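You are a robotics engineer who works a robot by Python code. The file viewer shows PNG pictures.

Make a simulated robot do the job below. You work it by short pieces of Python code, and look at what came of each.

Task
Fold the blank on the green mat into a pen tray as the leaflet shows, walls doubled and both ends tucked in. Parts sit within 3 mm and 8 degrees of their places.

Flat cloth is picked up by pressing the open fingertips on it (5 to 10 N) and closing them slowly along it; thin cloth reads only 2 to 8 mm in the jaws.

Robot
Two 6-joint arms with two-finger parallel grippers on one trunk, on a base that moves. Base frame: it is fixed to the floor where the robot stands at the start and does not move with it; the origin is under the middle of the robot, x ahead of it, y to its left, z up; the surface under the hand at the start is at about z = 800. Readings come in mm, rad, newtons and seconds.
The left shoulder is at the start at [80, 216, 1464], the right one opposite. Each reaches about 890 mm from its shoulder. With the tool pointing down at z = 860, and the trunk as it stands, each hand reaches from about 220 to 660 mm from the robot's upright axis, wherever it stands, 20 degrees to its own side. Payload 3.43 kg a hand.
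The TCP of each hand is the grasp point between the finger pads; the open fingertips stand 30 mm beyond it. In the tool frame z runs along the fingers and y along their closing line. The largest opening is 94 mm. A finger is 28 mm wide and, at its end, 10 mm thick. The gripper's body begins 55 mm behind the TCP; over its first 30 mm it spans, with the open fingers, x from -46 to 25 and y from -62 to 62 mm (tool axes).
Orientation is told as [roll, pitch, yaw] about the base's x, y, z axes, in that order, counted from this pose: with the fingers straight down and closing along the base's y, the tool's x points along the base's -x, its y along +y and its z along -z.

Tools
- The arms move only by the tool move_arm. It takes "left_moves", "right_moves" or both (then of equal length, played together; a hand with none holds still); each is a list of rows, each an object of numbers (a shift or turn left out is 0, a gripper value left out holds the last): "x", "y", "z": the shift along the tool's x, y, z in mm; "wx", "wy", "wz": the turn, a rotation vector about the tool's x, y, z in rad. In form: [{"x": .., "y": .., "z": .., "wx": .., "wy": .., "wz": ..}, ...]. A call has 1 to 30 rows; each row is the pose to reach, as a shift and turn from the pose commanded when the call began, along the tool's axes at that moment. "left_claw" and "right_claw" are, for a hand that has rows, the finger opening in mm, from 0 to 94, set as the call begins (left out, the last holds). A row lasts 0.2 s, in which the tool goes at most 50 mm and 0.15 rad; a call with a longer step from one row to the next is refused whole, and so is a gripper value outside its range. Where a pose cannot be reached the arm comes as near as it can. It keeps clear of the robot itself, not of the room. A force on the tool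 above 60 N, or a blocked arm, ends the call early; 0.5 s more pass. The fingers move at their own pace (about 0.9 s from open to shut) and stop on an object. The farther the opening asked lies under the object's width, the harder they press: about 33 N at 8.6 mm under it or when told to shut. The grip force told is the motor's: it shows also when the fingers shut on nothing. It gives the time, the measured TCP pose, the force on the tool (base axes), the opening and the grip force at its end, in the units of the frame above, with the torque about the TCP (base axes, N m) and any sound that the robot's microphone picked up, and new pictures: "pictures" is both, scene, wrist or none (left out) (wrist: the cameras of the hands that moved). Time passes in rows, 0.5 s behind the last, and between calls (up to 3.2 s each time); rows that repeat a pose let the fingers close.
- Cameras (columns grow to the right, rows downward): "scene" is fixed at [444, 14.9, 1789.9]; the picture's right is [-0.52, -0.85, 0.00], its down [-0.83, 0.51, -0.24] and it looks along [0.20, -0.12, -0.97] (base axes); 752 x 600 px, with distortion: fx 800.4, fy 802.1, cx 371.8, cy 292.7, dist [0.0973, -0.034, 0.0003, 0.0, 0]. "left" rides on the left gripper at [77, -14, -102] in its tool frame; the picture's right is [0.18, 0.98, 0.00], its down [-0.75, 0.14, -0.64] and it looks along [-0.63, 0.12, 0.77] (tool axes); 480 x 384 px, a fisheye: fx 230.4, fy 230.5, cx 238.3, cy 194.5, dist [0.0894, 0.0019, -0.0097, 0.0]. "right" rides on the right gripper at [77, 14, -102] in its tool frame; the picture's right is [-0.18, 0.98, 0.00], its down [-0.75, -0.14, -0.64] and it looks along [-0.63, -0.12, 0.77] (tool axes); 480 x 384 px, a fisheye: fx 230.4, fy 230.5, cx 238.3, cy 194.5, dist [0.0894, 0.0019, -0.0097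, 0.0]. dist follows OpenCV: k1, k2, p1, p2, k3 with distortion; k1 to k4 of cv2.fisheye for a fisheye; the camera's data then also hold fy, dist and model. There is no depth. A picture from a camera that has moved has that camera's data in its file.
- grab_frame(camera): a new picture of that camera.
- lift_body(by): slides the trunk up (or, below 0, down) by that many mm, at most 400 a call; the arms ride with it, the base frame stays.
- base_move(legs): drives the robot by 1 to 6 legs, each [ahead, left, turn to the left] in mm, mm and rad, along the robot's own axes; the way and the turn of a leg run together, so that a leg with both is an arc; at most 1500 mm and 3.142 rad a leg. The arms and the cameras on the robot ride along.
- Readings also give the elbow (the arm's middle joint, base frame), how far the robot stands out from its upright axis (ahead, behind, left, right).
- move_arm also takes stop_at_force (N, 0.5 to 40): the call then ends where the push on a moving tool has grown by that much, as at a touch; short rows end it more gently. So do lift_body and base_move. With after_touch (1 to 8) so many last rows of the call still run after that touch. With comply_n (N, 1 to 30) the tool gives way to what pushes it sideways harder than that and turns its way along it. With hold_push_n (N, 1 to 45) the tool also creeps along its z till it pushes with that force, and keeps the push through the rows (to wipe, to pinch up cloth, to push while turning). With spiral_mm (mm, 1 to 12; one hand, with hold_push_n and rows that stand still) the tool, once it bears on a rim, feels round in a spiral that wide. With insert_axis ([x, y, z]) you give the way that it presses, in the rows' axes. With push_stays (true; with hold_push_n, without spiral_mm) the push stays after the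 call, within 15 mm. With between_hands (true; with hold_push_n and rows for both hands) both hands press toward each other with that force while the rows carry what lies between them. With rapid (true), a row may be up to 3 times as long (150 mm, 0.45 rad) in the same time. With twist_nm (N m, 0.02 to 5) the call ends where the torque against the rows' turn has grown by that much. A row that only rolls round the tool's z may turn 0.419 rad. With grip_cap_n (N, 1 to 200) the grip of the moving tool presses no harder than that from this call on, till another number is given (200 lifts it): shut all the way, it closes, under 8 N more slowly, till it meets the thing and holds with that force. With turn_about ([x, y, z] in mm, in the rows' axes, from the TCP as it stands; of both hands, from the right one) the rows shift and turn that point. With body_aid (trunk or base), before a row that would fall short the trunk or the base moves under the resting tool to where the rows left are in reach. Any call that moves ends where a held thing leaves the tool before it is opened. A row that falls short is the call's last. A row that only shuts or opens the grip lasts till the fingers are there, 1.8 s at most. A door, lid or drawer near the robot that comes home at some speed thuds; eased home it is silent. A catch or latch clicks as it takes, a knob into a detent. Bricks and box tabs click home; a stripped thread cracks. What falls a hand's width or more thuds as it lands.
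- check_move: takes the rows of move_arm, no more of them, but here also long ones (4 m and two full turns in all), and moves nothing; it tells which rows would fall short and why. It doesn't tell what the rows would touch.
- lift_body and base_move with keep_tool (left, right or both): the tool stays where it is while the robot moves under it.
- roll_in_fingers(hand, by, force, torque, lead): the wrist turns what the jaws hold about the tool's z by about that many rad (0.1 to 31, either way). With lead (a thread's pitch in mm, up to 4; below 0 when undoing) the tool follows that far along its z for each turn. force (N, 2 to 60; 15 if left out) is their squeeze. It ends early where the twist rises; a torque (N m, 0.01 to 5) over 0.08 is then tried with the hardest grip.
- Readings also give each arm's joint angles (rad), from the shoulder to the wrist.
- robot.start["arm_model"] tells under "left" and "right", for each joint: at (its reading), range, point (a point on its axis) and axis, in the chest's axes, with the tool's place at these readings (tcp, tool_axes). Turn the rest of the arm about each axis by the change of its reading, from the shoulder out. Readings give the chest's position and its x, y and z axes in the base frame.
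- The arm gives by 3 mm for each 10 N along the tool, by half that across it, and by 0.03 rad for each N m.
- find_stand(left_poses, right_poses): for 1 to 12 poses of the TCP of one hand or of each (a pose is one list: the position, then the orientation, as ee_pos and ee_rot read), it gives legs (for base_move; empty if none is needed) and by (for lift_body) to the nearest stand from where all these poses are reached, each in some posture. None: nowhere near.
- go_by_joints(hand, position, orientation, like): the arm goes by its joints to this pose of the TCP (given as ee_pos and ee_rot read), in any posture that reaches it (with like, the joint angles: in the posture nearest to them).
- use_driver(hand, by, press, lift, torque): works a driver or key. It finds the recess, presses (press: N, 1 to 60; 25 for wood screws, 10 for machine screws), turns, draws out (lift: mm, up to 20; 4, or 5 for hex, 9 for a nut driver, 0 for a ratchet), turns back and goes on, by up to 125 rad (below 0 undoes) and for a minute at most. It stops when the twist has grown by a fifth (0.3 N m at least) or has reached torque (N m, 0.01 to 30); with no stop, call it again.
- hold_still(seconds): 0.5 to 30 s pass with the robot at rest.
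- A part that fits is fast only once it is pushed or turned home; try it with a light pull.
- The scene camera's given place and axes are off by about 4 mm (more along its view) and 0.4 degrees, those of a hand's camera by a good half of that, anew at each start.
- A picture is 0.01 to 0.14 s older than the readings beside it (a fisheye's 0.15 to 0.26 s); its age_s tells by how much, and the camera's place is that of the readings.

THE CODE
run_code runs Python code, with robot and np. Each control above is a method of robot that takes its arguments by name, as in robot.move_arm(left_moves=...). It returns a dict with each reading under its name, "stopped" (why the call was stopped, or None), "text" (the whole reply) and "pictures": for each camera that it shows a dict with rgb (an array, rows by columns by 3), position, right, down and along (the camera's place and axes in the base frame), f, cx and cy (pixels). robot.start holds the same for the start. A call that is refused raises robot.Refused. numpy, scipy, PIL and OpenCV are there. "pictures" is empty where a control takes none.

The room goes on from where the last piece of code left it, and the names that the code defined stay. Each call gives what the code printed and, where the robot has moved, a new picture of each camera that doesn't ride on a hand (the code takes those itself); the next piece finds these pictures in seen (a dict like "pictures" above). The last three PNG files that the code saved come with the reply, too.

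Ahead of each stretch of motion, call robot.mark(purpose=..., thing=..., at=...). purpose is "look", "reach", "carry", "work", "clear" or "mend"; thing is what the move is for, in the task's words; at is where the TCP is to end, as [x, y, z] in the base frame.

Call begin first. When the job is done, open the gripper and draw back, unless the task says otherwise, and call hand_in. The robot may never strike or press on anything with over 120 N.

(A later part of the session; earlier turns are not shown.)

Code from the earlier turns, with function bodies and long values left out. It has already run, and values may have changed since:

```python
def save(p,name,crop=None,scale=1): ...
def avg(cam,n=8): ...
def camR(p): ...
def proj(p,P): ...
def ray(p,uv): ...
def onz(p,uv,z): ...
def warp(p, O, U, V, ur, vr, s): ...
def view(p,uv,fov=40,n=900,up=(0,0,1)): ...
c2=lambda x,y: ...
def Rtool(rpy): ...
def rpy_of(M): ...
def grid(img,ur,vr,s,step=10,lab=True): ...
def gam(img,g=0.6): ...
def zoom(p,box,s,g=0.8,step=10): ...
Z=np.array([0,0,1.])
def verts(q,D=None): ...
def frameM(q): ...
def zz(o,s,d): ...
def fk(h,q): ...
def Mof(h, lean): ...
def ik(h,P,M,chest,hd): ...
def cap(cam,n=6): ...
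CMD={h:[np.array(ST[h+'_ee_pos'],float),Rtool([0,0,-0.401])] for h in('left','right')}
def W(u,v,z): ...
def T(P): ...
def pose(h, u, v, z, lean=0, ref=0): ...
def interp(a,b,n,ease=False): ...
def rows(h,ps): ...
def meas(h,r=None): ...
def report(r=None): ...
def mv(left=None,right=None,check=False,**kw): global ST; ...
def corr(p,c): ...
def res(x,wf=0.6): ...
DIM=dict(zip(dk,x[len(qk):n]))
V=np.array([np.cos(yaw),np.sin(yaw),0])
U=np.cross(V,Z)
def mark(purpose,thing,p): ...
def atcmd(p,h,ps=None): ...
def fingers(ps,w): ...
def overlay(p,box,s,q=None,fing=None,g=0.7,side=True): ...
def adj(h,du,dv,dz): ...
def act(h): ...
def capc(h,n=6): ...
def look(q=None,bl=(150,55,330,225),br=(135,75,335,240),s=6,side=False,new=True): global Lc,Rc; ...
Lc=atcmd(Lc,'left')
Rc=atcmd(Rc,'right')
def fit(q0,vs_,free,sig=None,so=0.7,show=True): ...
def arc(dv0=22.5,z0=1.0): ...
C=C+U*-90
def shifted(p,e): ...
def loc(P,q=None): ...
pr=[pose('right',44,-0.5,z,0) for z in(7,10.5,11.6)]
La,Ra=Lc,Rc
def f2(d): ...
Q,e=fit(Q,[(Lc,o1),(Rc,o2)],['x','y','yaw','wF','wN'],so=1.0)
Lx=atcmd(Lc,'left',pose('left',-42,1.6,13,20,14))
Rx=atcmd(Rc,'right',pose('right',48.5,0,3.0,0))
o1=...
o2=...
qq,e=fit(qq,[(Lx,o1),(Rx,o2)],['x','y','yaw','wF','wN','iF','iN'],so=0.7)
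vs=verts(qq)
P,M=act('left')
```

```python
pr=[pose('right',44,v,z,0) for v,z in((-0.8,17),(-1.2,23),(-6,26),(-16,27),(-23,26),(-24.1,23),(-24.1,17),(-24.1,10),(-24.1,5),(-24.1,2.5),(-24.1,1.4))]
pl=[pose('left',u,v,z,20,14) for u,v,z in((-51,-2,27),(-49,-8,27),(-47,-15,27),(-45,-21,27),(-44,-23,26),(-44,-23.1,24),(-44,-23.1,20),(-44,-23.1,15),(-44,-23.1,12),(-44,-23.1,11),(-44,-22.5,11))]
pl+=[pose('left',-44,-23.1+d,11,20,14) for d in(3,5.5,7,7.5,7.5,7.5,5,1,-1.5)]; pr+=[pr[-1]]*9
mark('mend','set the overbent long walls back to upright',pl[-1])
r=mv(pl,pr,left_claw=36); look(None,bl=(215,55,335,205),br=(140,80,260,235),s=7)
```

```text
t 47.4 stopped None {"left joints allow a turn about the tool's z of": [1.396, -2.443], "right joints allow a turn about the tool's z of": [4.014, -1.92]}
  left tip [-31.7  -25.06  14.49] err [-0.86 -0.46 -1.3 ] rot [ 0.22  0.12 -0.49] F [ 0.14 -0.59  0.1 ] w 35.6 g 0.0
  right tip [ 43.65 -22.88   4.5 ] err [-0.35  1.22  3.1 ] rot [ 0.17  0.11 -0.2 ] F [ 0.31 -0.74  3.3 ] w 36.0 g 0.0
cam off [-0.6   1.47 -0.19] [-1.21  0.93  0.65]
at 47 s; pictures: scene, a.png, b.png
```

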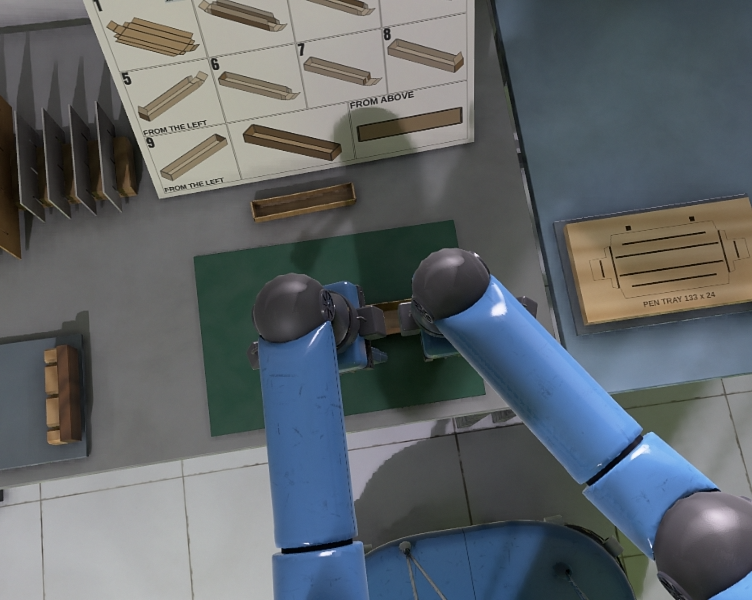

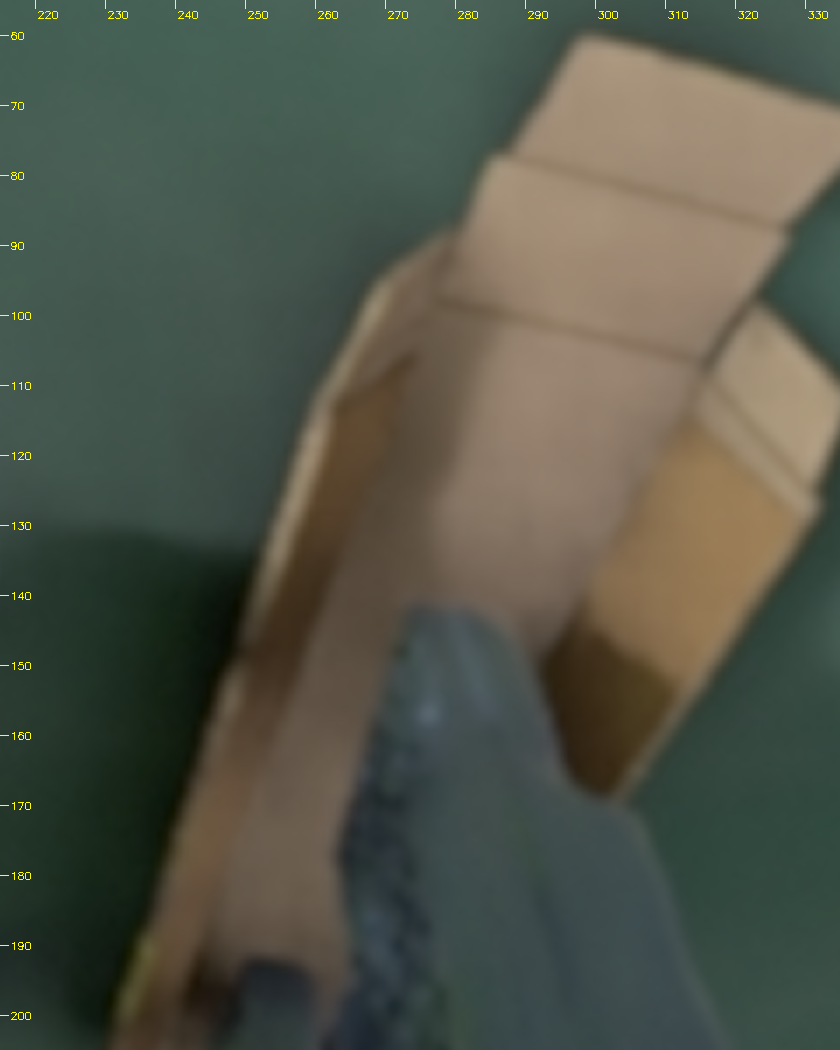

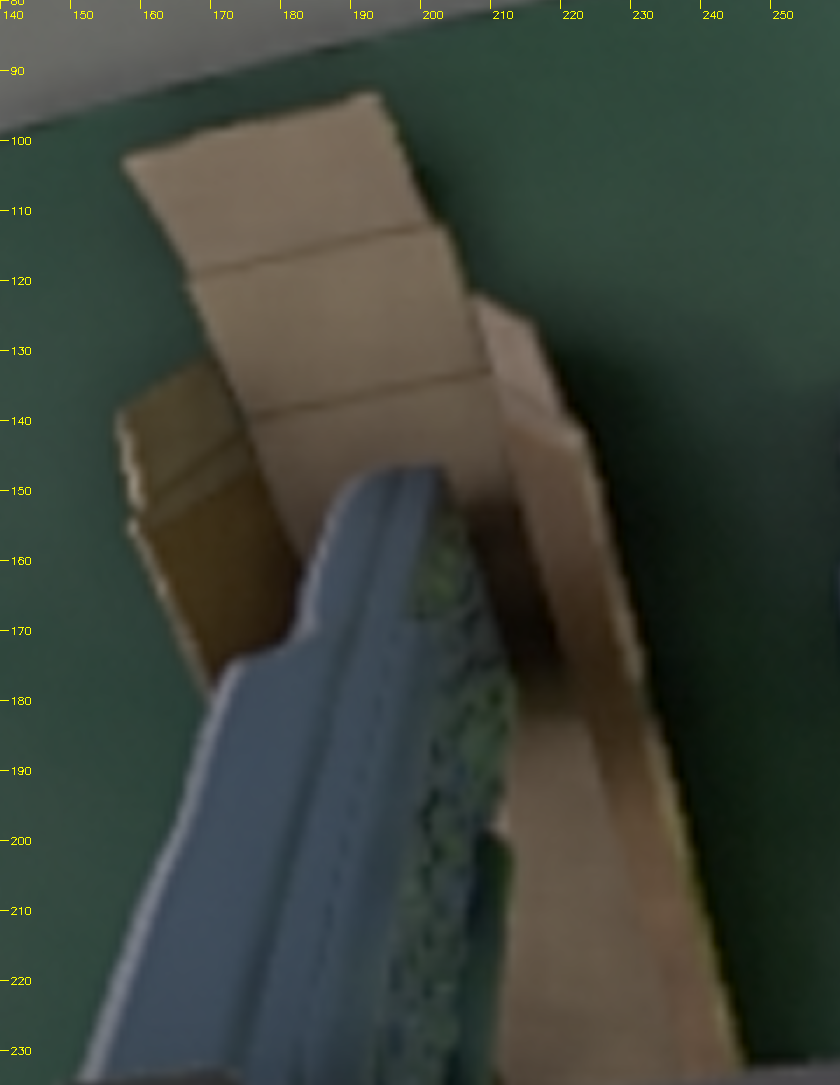

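```python
o1=zz((215,55),7,dict(tNL=(583,32),nNL=(494,154),nFL=(793,233),bNL=(433,297),bFL=(707,364),e1NL=(378,285),wNL=(322,405),wFL=(818,503),e0FL=(757,298)))
o2=zz((140,80),7,dict(tFR=(122,158),tNR=(379,91),nFR=(184,281),nNR=(445,224),bFR=(246,420),bNR=(492,370),e1FR=(118,415),e1NR=(530,322),wFR=(135,525),wNR=(580,428)))
Q,e=fit(Q,[(Lc,o1),(Rc,o2)],['x','y','yaw','wF','wN'],so=1.0)
La,Ra=Lc,Rc
ST=robot.hold_still(seconds=3); report(); look()
save(np.hstack([zoom(La,(235,50,350,180),7,.7),zoom(Lc,(235,50,350,180),7,.7)]),'a.png')
save(np.hstack([zoom(Ra,(145,85,255,215),7,.7),zoom(Rc,(145,85,255,215),7,.7)]),'b.png')
```

```text
x 604.0+-0.7; y -116.2+-0.7; yaw -22.4+-0.2; wF 62.1+-1.1; wN 60.5+-0.7
centre [-2.65 -1.36  2.8 ] hand offs [[1.39, -0.53, -2.12], [-1.39, 0.53, -1.07]] rms 1.58
outliers [((0, 'tNL'), [-0.5, 2.1]), ((0, 'bNL'), [-1.9, -0.0]), ((0, 'e1NL'), [1.2, -1.0]), ((0, 'wNL'), [0.1, -2.0]), ((1, 'tFR'), [-0.9, 1.2]), ((1, 'tNR'), [-0.3, 1.2]), ((1, 'bNR'), [1.6, -0.0]), ((1, 'e1FR'), [0.6, -1.1])]
t 50.4 stopped None {'left_mean force': [0.09, 0.12, 0.09], 'right_mean force': [-0.66, 0.23, 3.67]}
  left tip [-31.81 -25.33  14.39] err [-0.97 -0.73 -1.4 ] rot [ 0.22  0.12 -0.49] F [-0.15 -0.17  0.  ] w 35.6 g 0.0
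  right tip [ 43.58 -22.7    4.5 ] err [-0.42  1.4   3.1 ] rot [ 0.17  0.11 -0.2 ] F [-0.49 -0.64  3.7 ] w 36.4 g 0.0
cam off [-0.75  1.3  -0.39] [-1.11  1.01  0.51]
at 50 s; pictures: scene, a.png, b.png
```

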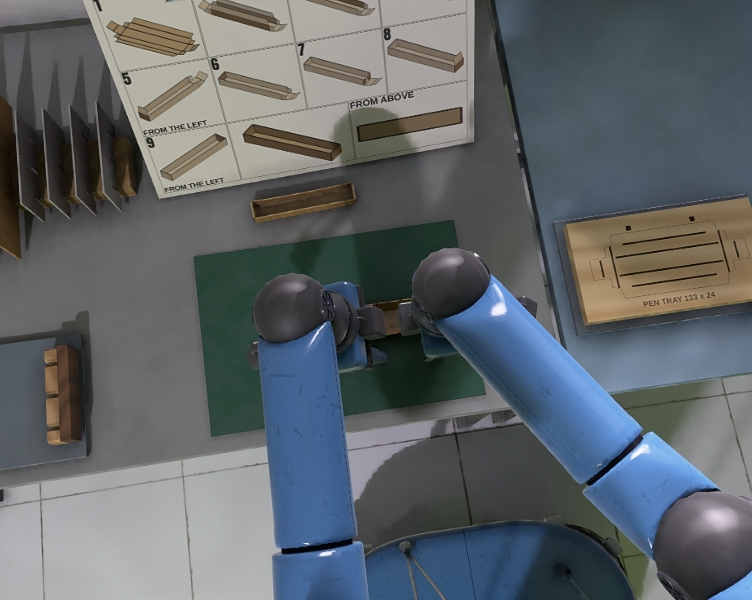

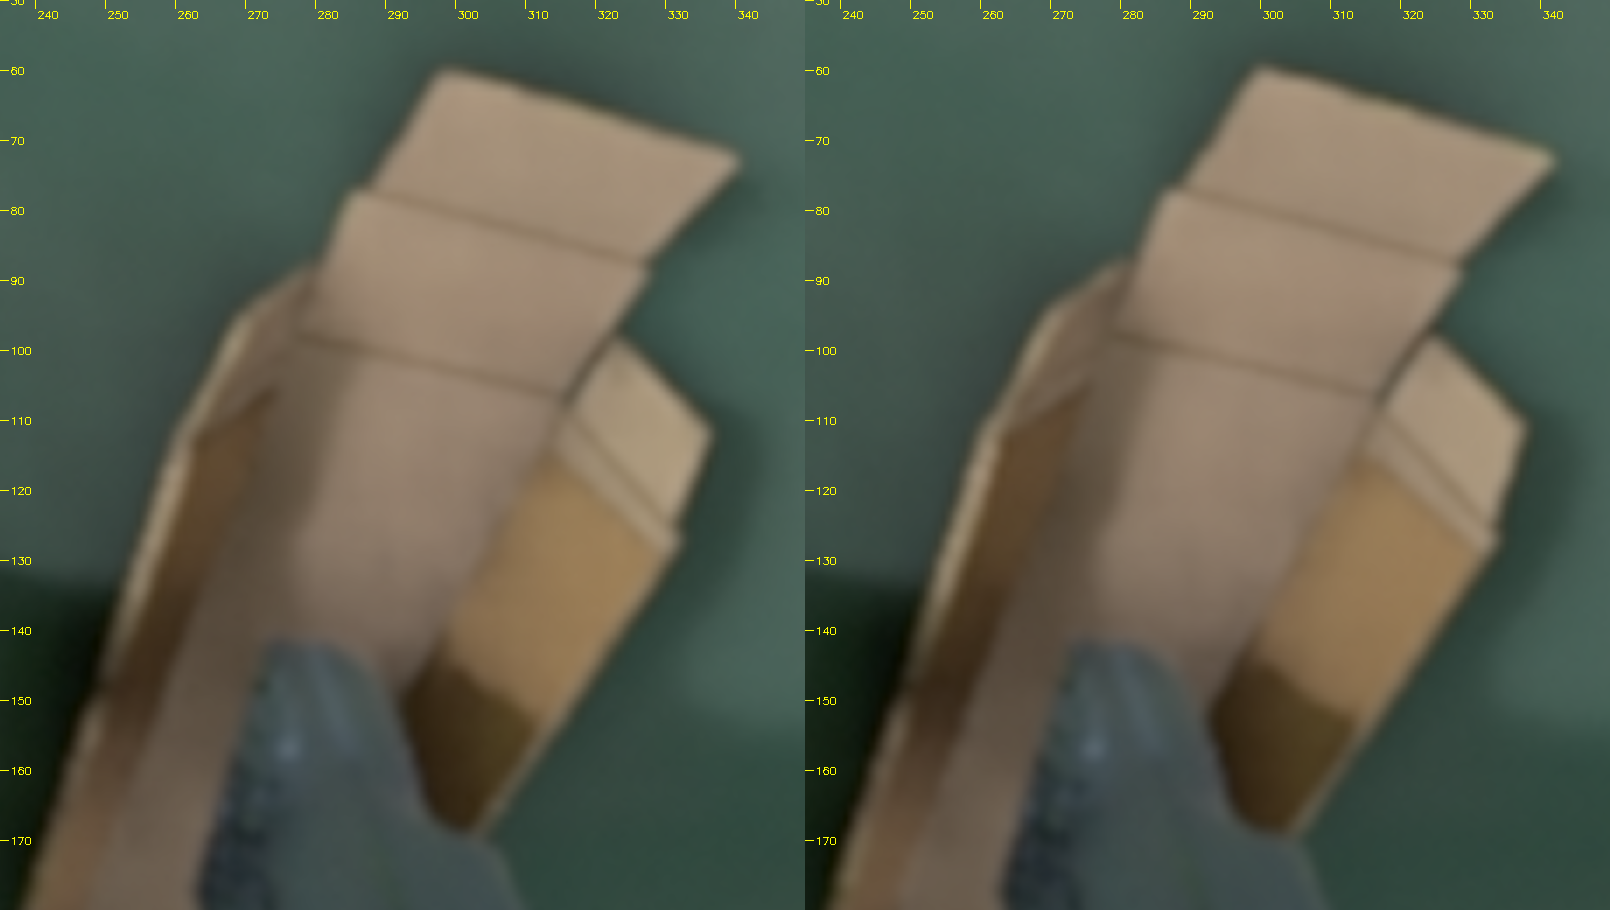

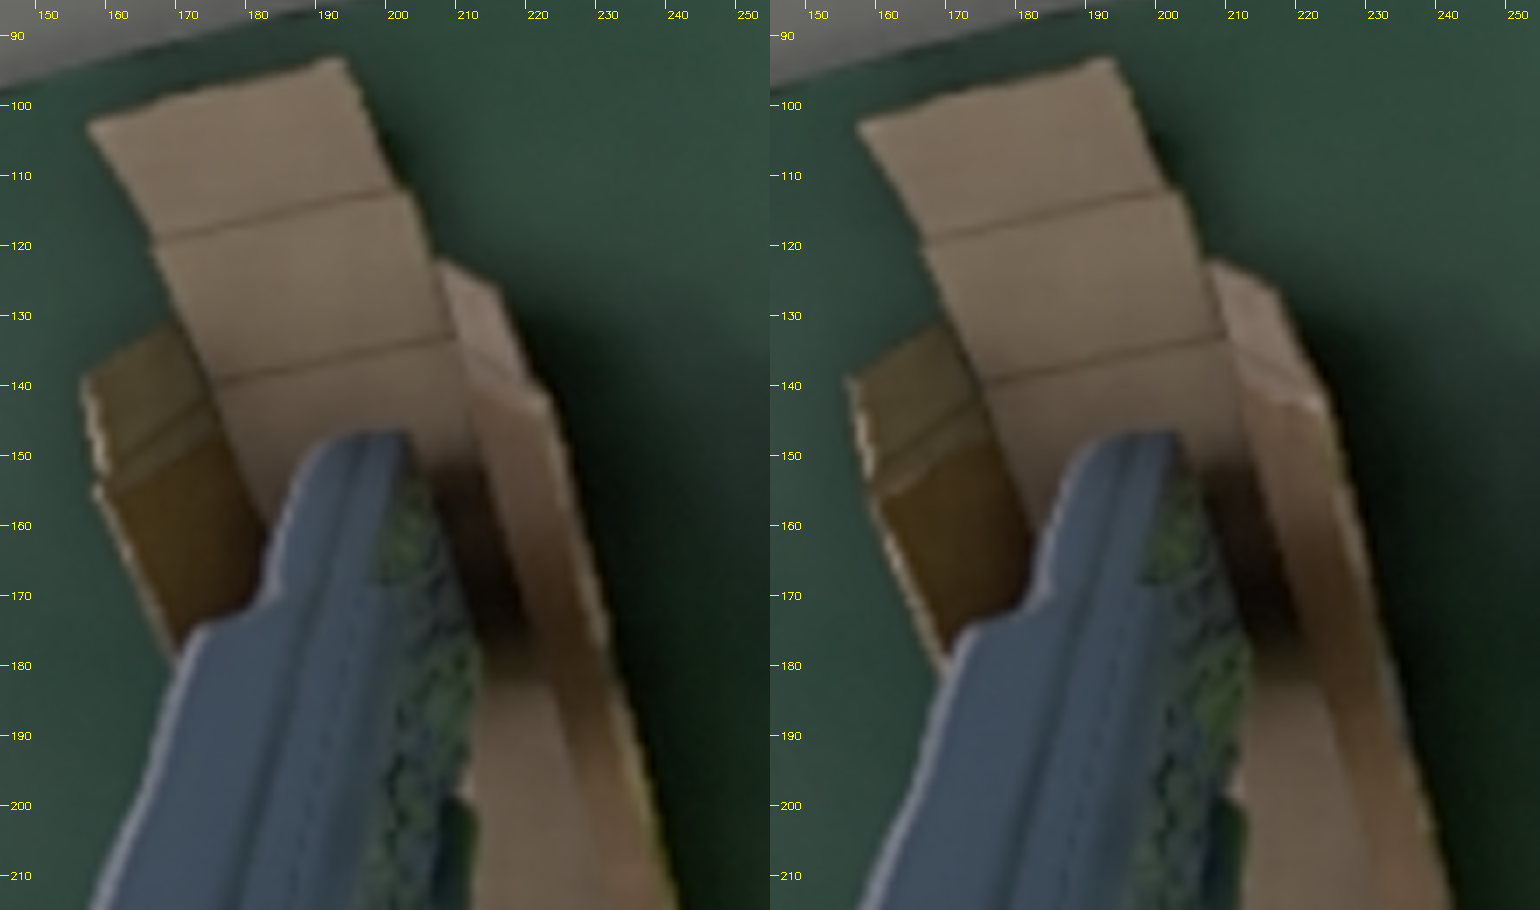

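```python
C=C+U*-2.6+V*-1.0
def endp(h,d,v,z,lean,ref,ue=None):
    # d: outward from the end crease, z: above the tray's floor
    s=-1 if h=='left' else 1
    return pose(h,UE[h]+s*d,VE[h]+v,ZF[h]+z,lean,ref)
UE={'left':-66.7,'right':66.7}; VE={'left':0.,'right':0.}; ZF={'left':3.0,'right':3.0}
pr=[pose('right',u,v,z,l,14) for u,v,z,l in((60.6,-23.1,8,0),(60.6,-23,18,0),(60,-21,25,2),(59,-12,28,4),(58,-3,26,7),(58,-0.7,20,9),(58,-0.7,12,10),(58,-0.7,6,10),(58,-0.7,3.6,10))]
pl=[pose('left',u,v,z,l,14) for u,v,z,l in((-41.4,-23.3,17,20),(-42,-22.5,25,19),(-48,-18,30,16),(-60,-11,32,11),(-74,-5,33,5),(-87,-1,34,-1),(-95,0,34,-6),(-98,0,32,-9))]+[endp('left',4,0,22,-10,-14)]
mark('reach','long walls (right hand) and the ears at the left end (left hand)',pl[-1])
mv(pl+[endp('left',-1,0,9,-10,-14),endp('left',-7,0,18,0,14),endp('left',-6,0,2,-2,14)],pr+[pr[-1]]*3,check=True)
r=mv(pl,pr,right_claw=54)
mark('work','hold the long walls upright',pr[-1])
r=mv(None,[pr[-1]]*2,right_claw=22.5)
look(None,bl=(170,70,310,235),br=(165,75,305,235),s=7)
```

```text
every row is in reach
t 52.5 stopped None {"left joints allow a turn about the tool's z of": [1.571, -4.363], "right joints allow a turn about the tool's z of": [4.014, -1.745]}
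  left tip [-84.72   3.12  27.77] err [-0.23  3.12  0.34] rot [ 0.28  0.14 -0.56] F [ 0.56 -1.07 -0.2 ] w 35.6 g 0.1
  right tip [43.98  0.98  6.08] err [-0.24  1.68  0.05] rot [-0.23  0.31 -0.1 ] F [-0.08  0.18  0.1 ] w 54.3 g 0.0
t 56.0 stopped None {'left_mean force': [-0.03, -0.02, -0.02], 'right_mean force': [0.02, 0.01, 0.22], "right joints allow a turn about the tool's z of": [4.014, -1.745]}
  left tip [-84.81   3.02  27.77] err [-0.33  3.02  0.34] rot [ 0.17  0.14 -0.54] F [-0.24 -0.21  0.2 ] w 35.6 g 0.0
  right tip [43.82  0.71  5.98] err [-0.4   1.41 -0.05] rot [ 0.    0.31 -0.14] F [0.3 1.1 0.9] w 23.8 g 3.6
cam off [-1.04  1.45 -0.4 ] [ 0.05 -0.3  -0.35]
at 56 s; pictures: scene, a.png, b.png
```

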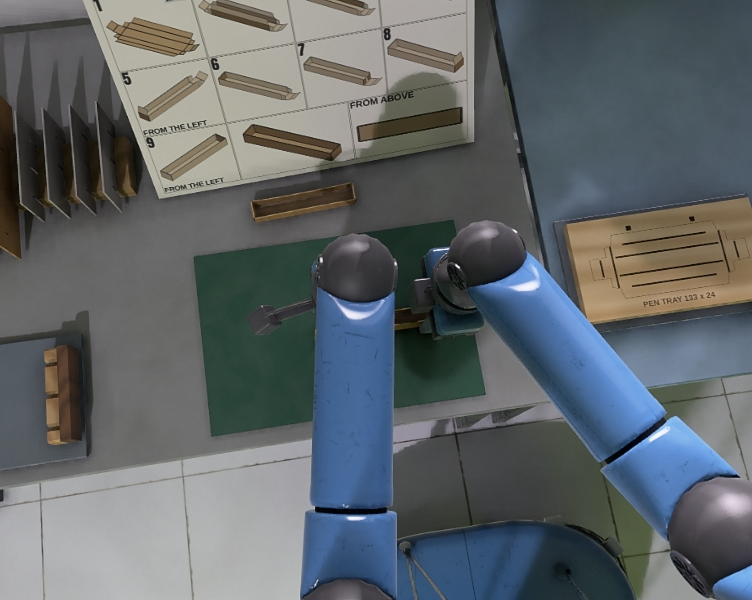

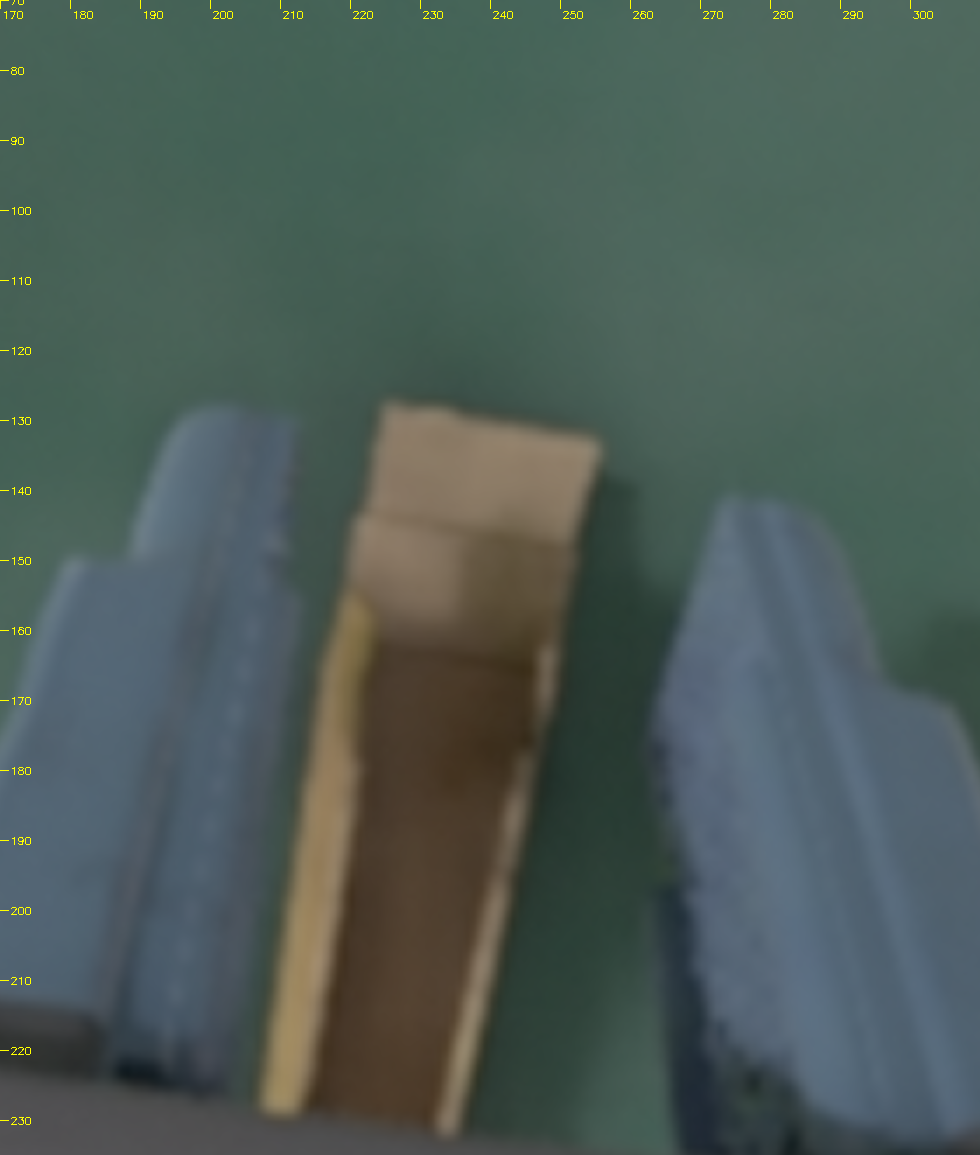

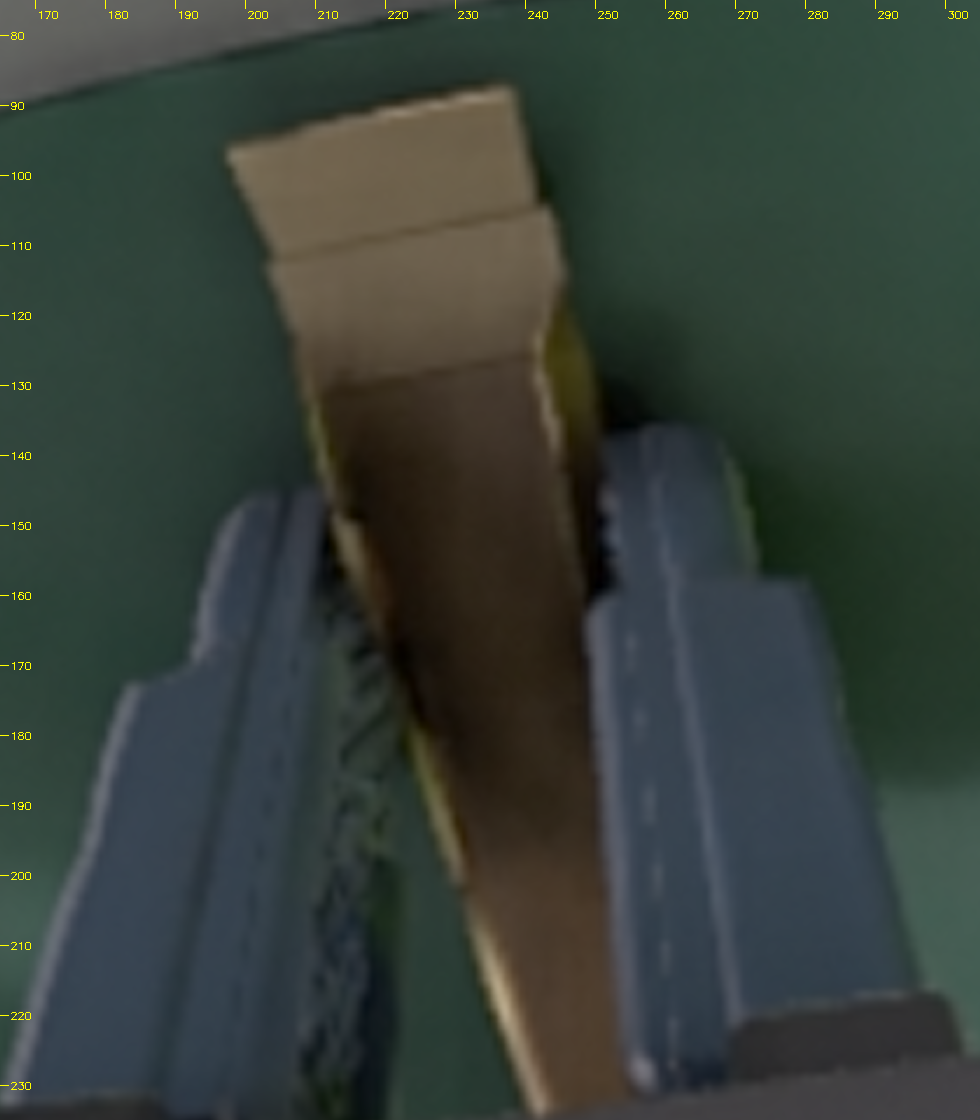

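```python
adj('left',-0.6,1.2,-0.1); adj('right',-0.4,0.6,0)
Lc=atcmd(Lc,'left'); Rc=atcmd(Rc,'right')
o1=zz((170,70),7,dict(tNL=(384,400),tFL=(602,440),nNL=(355,513),nFL=(580,549),e1NL=(372,620),e1FL=(548,648),i0NL=(355,760),i0FL=(527,765)))
o2=zz((165,75),7,dict(tFR=(225,150),tNR=(514,86),nFR=(264,265),nNR=(552,205),e1FR=(315,392),e1NR=(538,350),i0FR=(343,520)))
Q.update(wF=98,wN=98)
Q2,e=fit(Q,[(Lc,o1),(Rc,o2)],['x','y','z','yaw','wF','wN','nL','nR'],dict(nL=3,nR=3),so=0.8)
Ls,Rs=shifted(Lc,e[0]),shifted(Rc,e[1])
save(overlay(Ls,(195,115,280,205),9,Q2,fingers(CMD['left'],35.6)),'a.png'); save(overlay(Rs,(185,80,275,180),9,Q2),'b.png')
```

```text
x 604.8+-0.6; y -115.3+-0.6; z 804.7+-0.9; yaw -22.5+-0.3; wF 101.1+-0.8; wN 102.4+-1.0; nL 5.1+-1.3; nR 10.1+-0.7
centre [-1.18 -0.04  4.7 ] hand offs [[0.62, -0.73, -0.81], [-0.62, 0.73, 0.81]] rms 1.28
outliers [((0, 'i0NL'), [-0.4, -3.1])]
at 56 s; pictures: a.png, b.png
```

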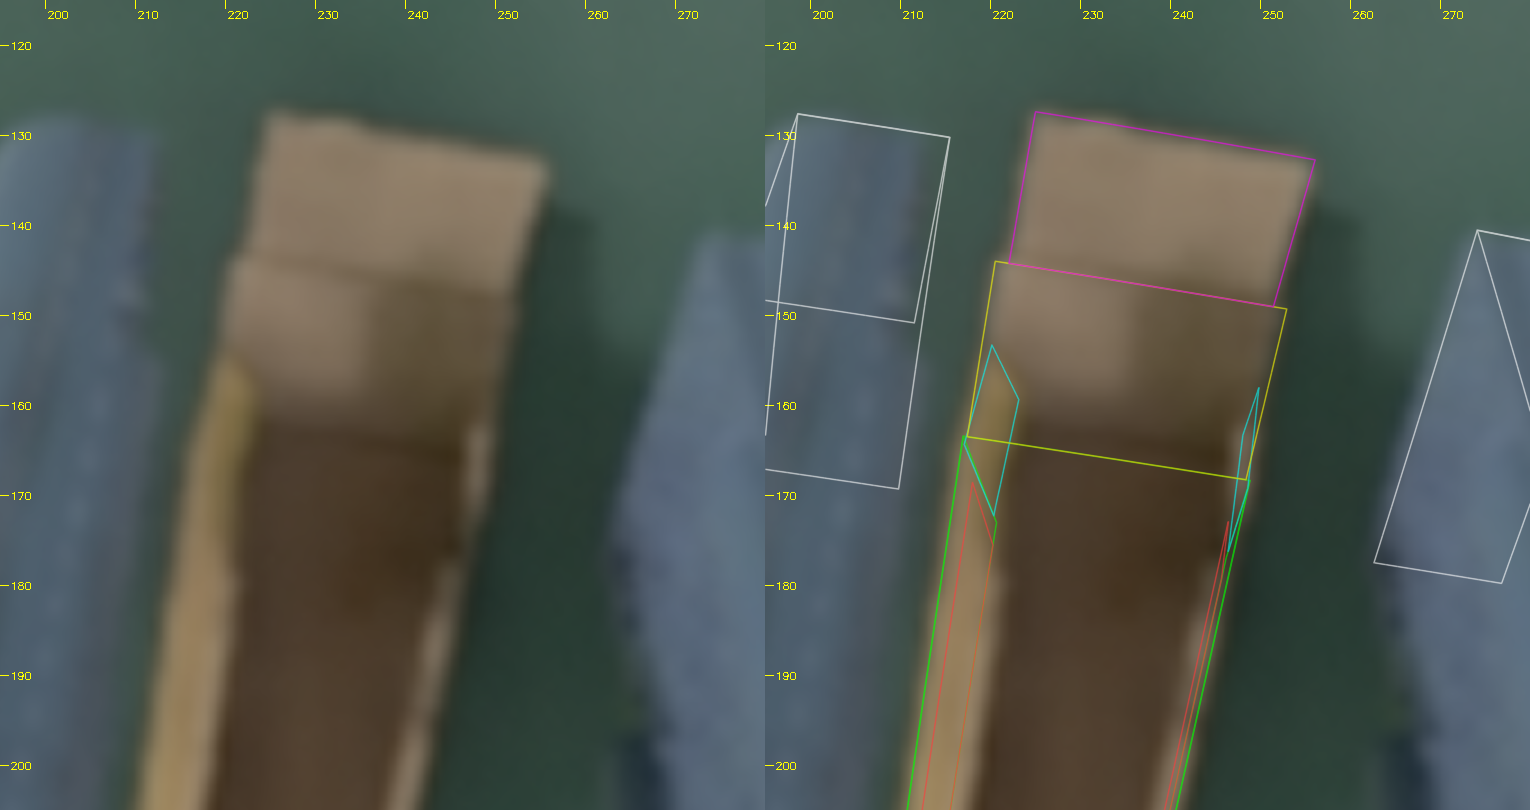

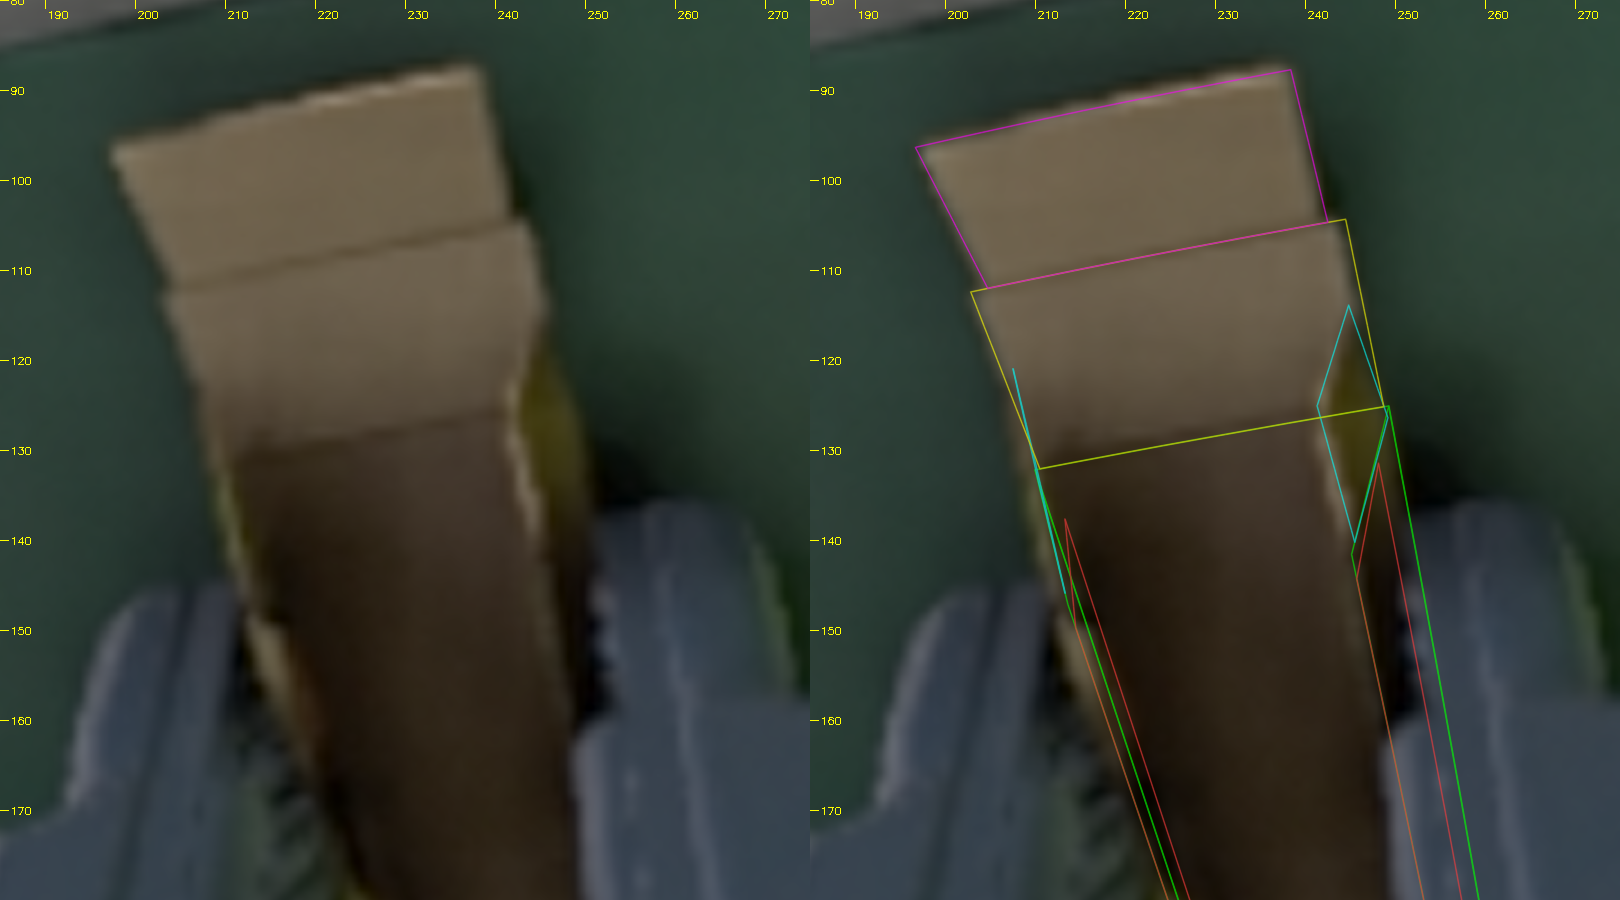

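```python
Q=Q2; UE['left']=-68.7; VE['left']=0.8; ZF['left']=3.3
pr=[pose('right',57.6,-0.1,z,10,14) for z in(3.5,3.3,2.8,2.0,1.6)]
pl=[endp('left',3.4,0,z,-10,-14) for z in(19,15,11.5,9.5,8.5)]
mark('reach','ears at the left end',pl[-1])
r=mv(pl,pr,right_claw=28)
r=mv(None,[pr[-1]]*2,right_claw=24)
look(None,bl=(180,105,300,235),br=(175,75,285,205),s=8)
```

```text
t 57.3 stopped None {"left joints allow a turn about the tool's z of": [1.571, -4.363], "right joints allow a turn about the tool's z of": [4.014, -1.745]}
  left tip [-86.11  -0.88  12.97] err [-0.22 -1.68 -1.26] rot [ 0.17  0.14 -0.54] F [-0.83 -0.35  0.5 ] w 35.6 g 0.0
  right tip [42.42 -0.22  5.27] err [-1.39 -0.12  1.24] rot [ 0.    0.2  -0.14] F [-1.25 -0.63  2.5 ] w 28.1 g 0.1
t 57.8 stopped None {'left_mean force': [0.12, -0.04, 0.36], 'right_mean force': [-1.06, -0.19, 3.41], "right joints allow a turn about the tool's z of": [4.014, -1.745]}
  left tip [-86.09  -0.6   13.17] err [-0.2  -1.4  -1.06] rot [ 0.28  0.14 -0.56] F [-0.51 -0.86  0.3 ] w 35.6 g 0.0
  right tip [42.38 -0.13  5.27] err [-1.43 -0.03  1.24] rot [ 0.    0.2  -0.14] F [ 0.41 -1.24  3.6 ] w 24.4 g 1.9
cam off [0.18 0.03 0.3 ] [-0.33 -0.29 -0.21]
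at 58 s; pictures: scene, a.png, b.png
```

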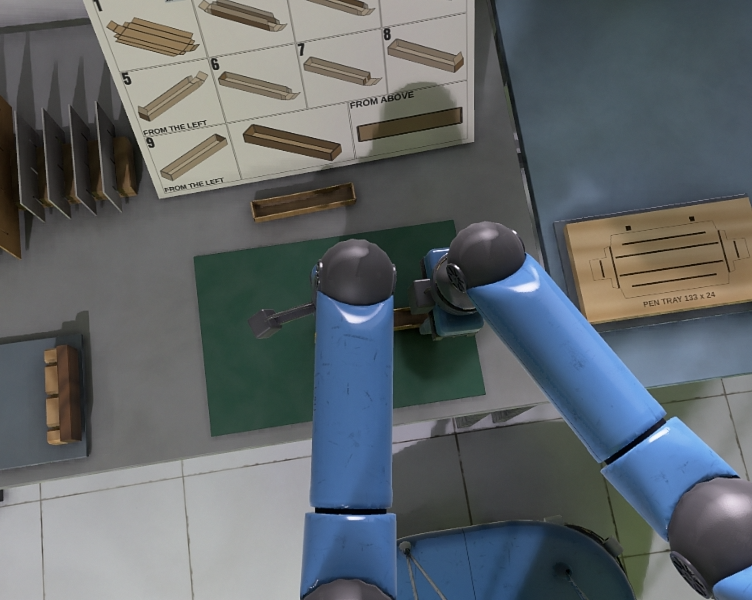

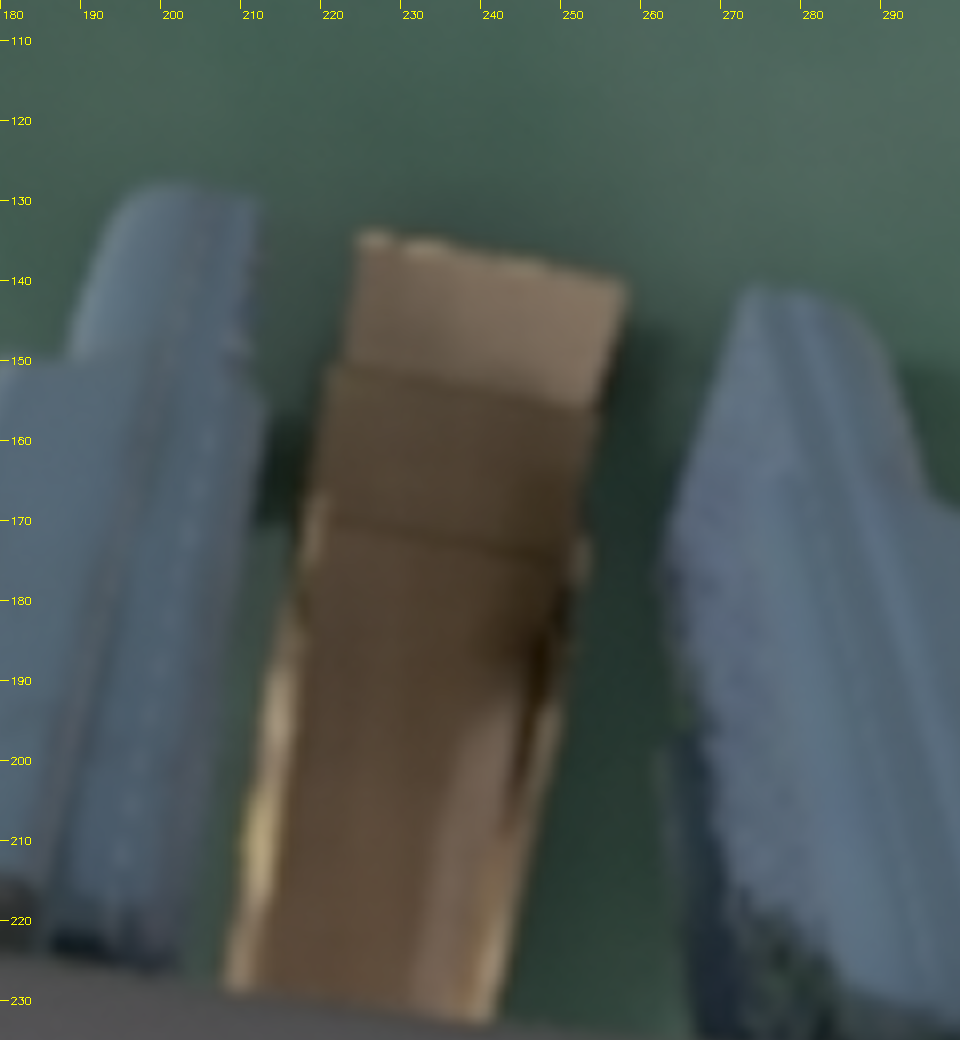

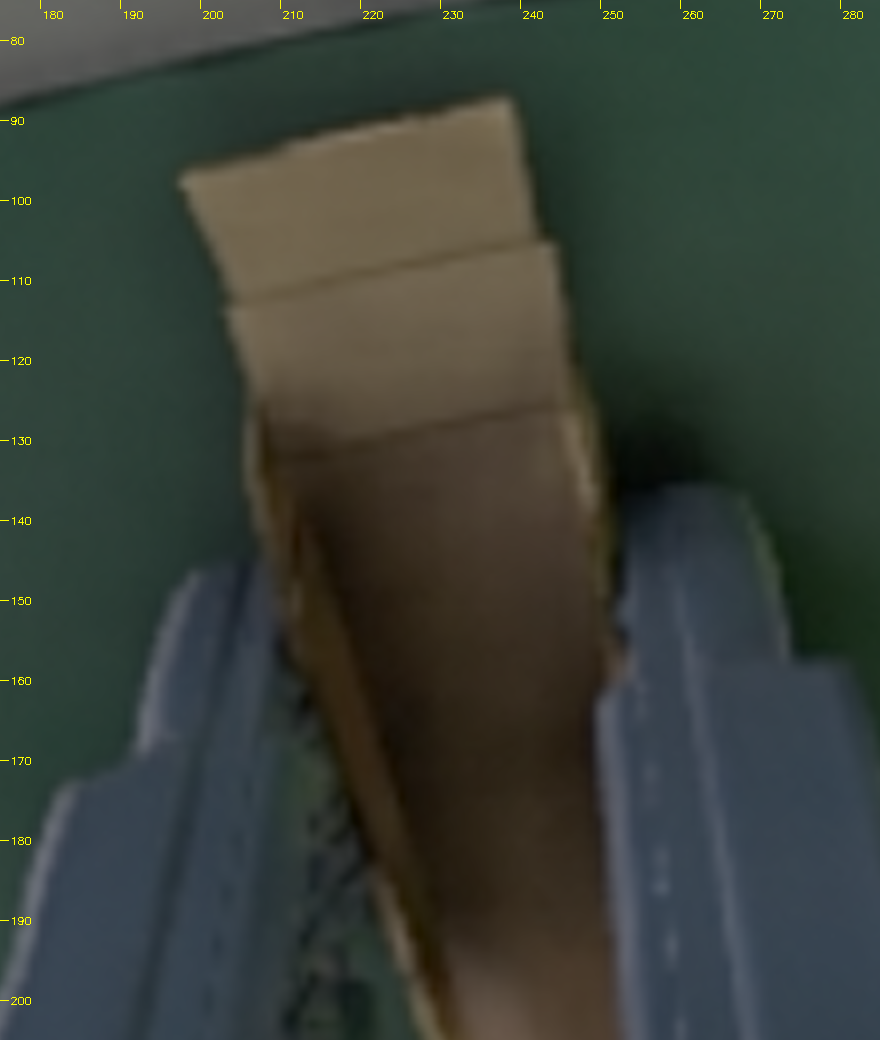

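```python
o1=zz((180,105),8,dict(tNL=(357,228),tFL=(630,280),nNL=(327,365),nFL=(605,412),mNL=(305,513),mFL=(575,561),e1NL=(320,495),e1FL=(583,538)))
o2=zz((175,75),8,dict(tFR=(177,178),tNR=(513,95),nFR=(221,308),nNR=(557,239),mFR=(268,463),mNR=(575,402),e1FR=(252,440),e1NR=(570,385)))
Q.update(wF=91,wN=91,nL=12,nR=12,z=803.5)
Q,e=fit(Q,[(Lc,o1),(Rc,o2)],['x','y','z','yaw','wF','wN','nL','nR'],dict(nL=4,nR=4,z=0.5),so=0.8)
Ls,Rs=shifted(Lc,e[0]),shifted(Rc,e[1])
def tool_in_tray(h,e):
    P,M=act(h); P=P+e@np.array([U,V,Z]); s=-1 if h=='left' else 1
    for nm,xx in(('inner',-14),('outer',14)):
        l=loc(P+M@np.array([xx,0,30])); print(h,nm,'corner d %.1f v %.1f z %.1f'%(s*l[0]-DIM['a'],l[1],l[2]))
    return [P,M]
ps=tool_in_tray('left',e[0]); tool_in_tray('right',e[1])
save(overlay(Ls,(195,120,280,215),9,Q,fingers(ps,35.6)),'a.png')
```

```text
x 604.9+-0.6; y -115.5+-0.6; z 803.3+-0.4; yaw -23.0+-0.2; wF 93.8+-1.0; wN 89.6+-1.0; nL 8.6+-1.1; nR 11.5+-0.7
centre [-1.05  0.17  3.34] hand offs [[0.89, -0.38, 0.02], [-0.89, 0.38, 0.4]] rms 1.41
outliers [((0, 'tNL'), [1.3, 0.4]), ((0, 'mNL'), [-0.4, 1.2]), ((0, 'mFL'), [-1.5, 0.4]), ((1, 'tNR'), [-0.8, 1.4]), ((1, 'nFR'), [-0.2, -1.2]), ((1, 'mFR'), [1.4, -1.3]), ((1, 'mNR'), [1.3, -0.4]), ((1, 'e1NR'), [-0.3, 1.2])]
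left inner corner d 3.4 v -0.1 z 8.5
left outer corner d 31.0 v -0.2 z 13.3
right inner corner d -36.3 v 0.0 z 4.8
right outer corner d -8.8 v 0.2 z -0.1
at 58 s; pictures: a.png
```

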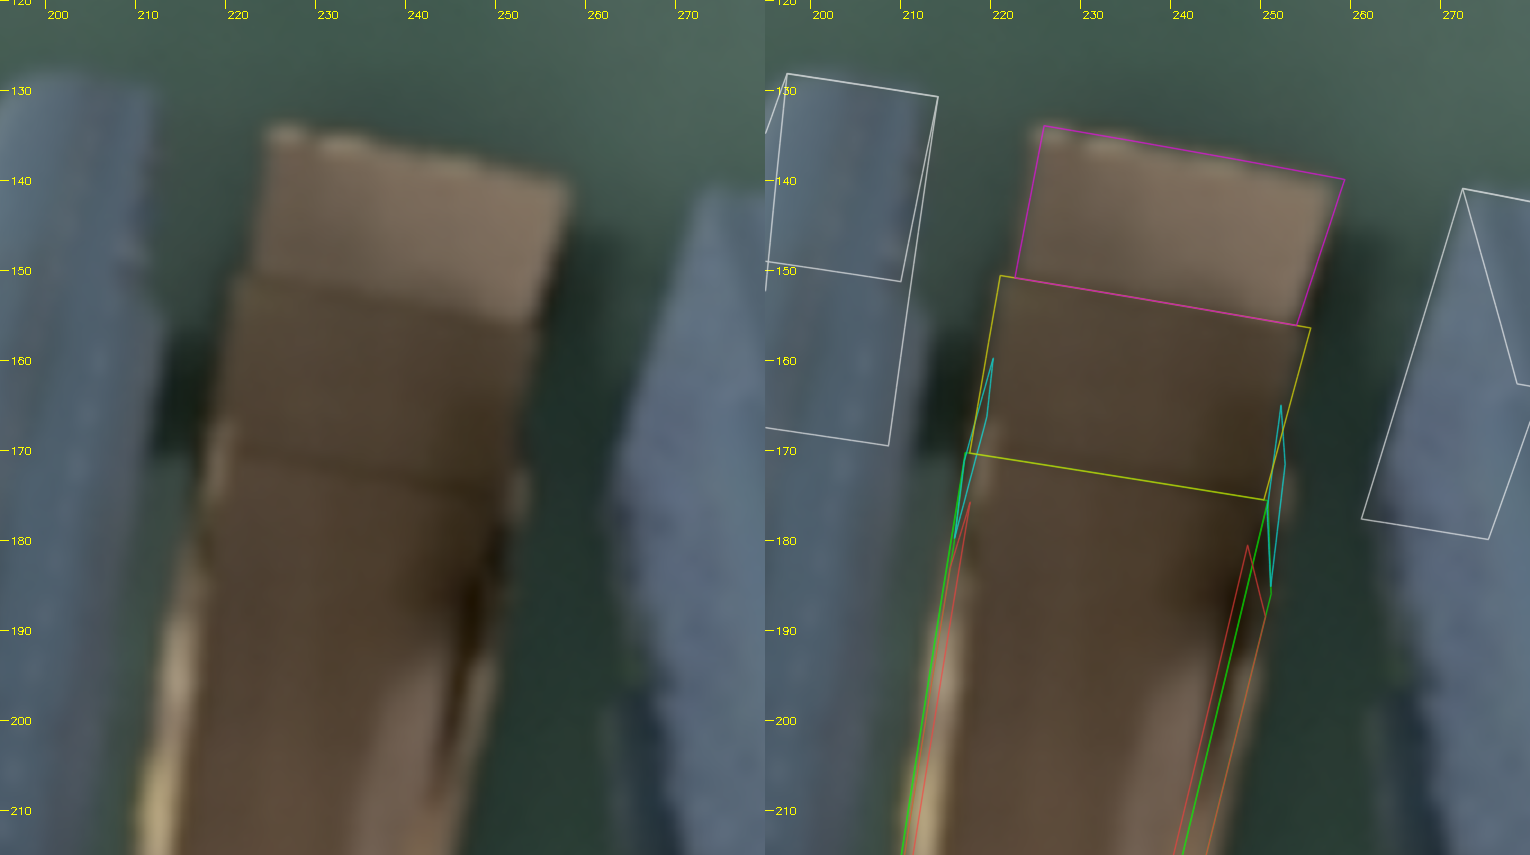

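```python
mark('work','fold the two ears at the left end in',CMD['left'])
r=mv([CMD['left']]*2,None,left_claw=0,grip_cap_n=3)
look(None,bl=(180,105,300,235),br=(175,75,295,235),s=7)
```

```text
t 60.6 stopped None {'left_mean force': [0.17, 0.09, -0.21], 'right_mean force': [-0.6, 0.09, 3.28], "left joints allow a turn about the tool's z of": [1.571, -4.363]}
  left tip [-85.86  -1.16  12.97] err [ 0.03 -1.96 -1.26] rot [ 0.28  0.14 -0.56] F [ 0.39 -0.16  0.2 ] w 0.1 g 0.1
  right tip [42.38 -0.13  5.27] err [-1.43 -0.03  1.24] rot [ 0.    0.2  -0.14] F [-0.34 -1.01  4.5 ] w 24.3 g 2.4
cam off [-0.59 -1.49  0.7 ] [-0.23 -0.33 -0.49]
at 61 s; pictures: scene, a.png, b.png
```

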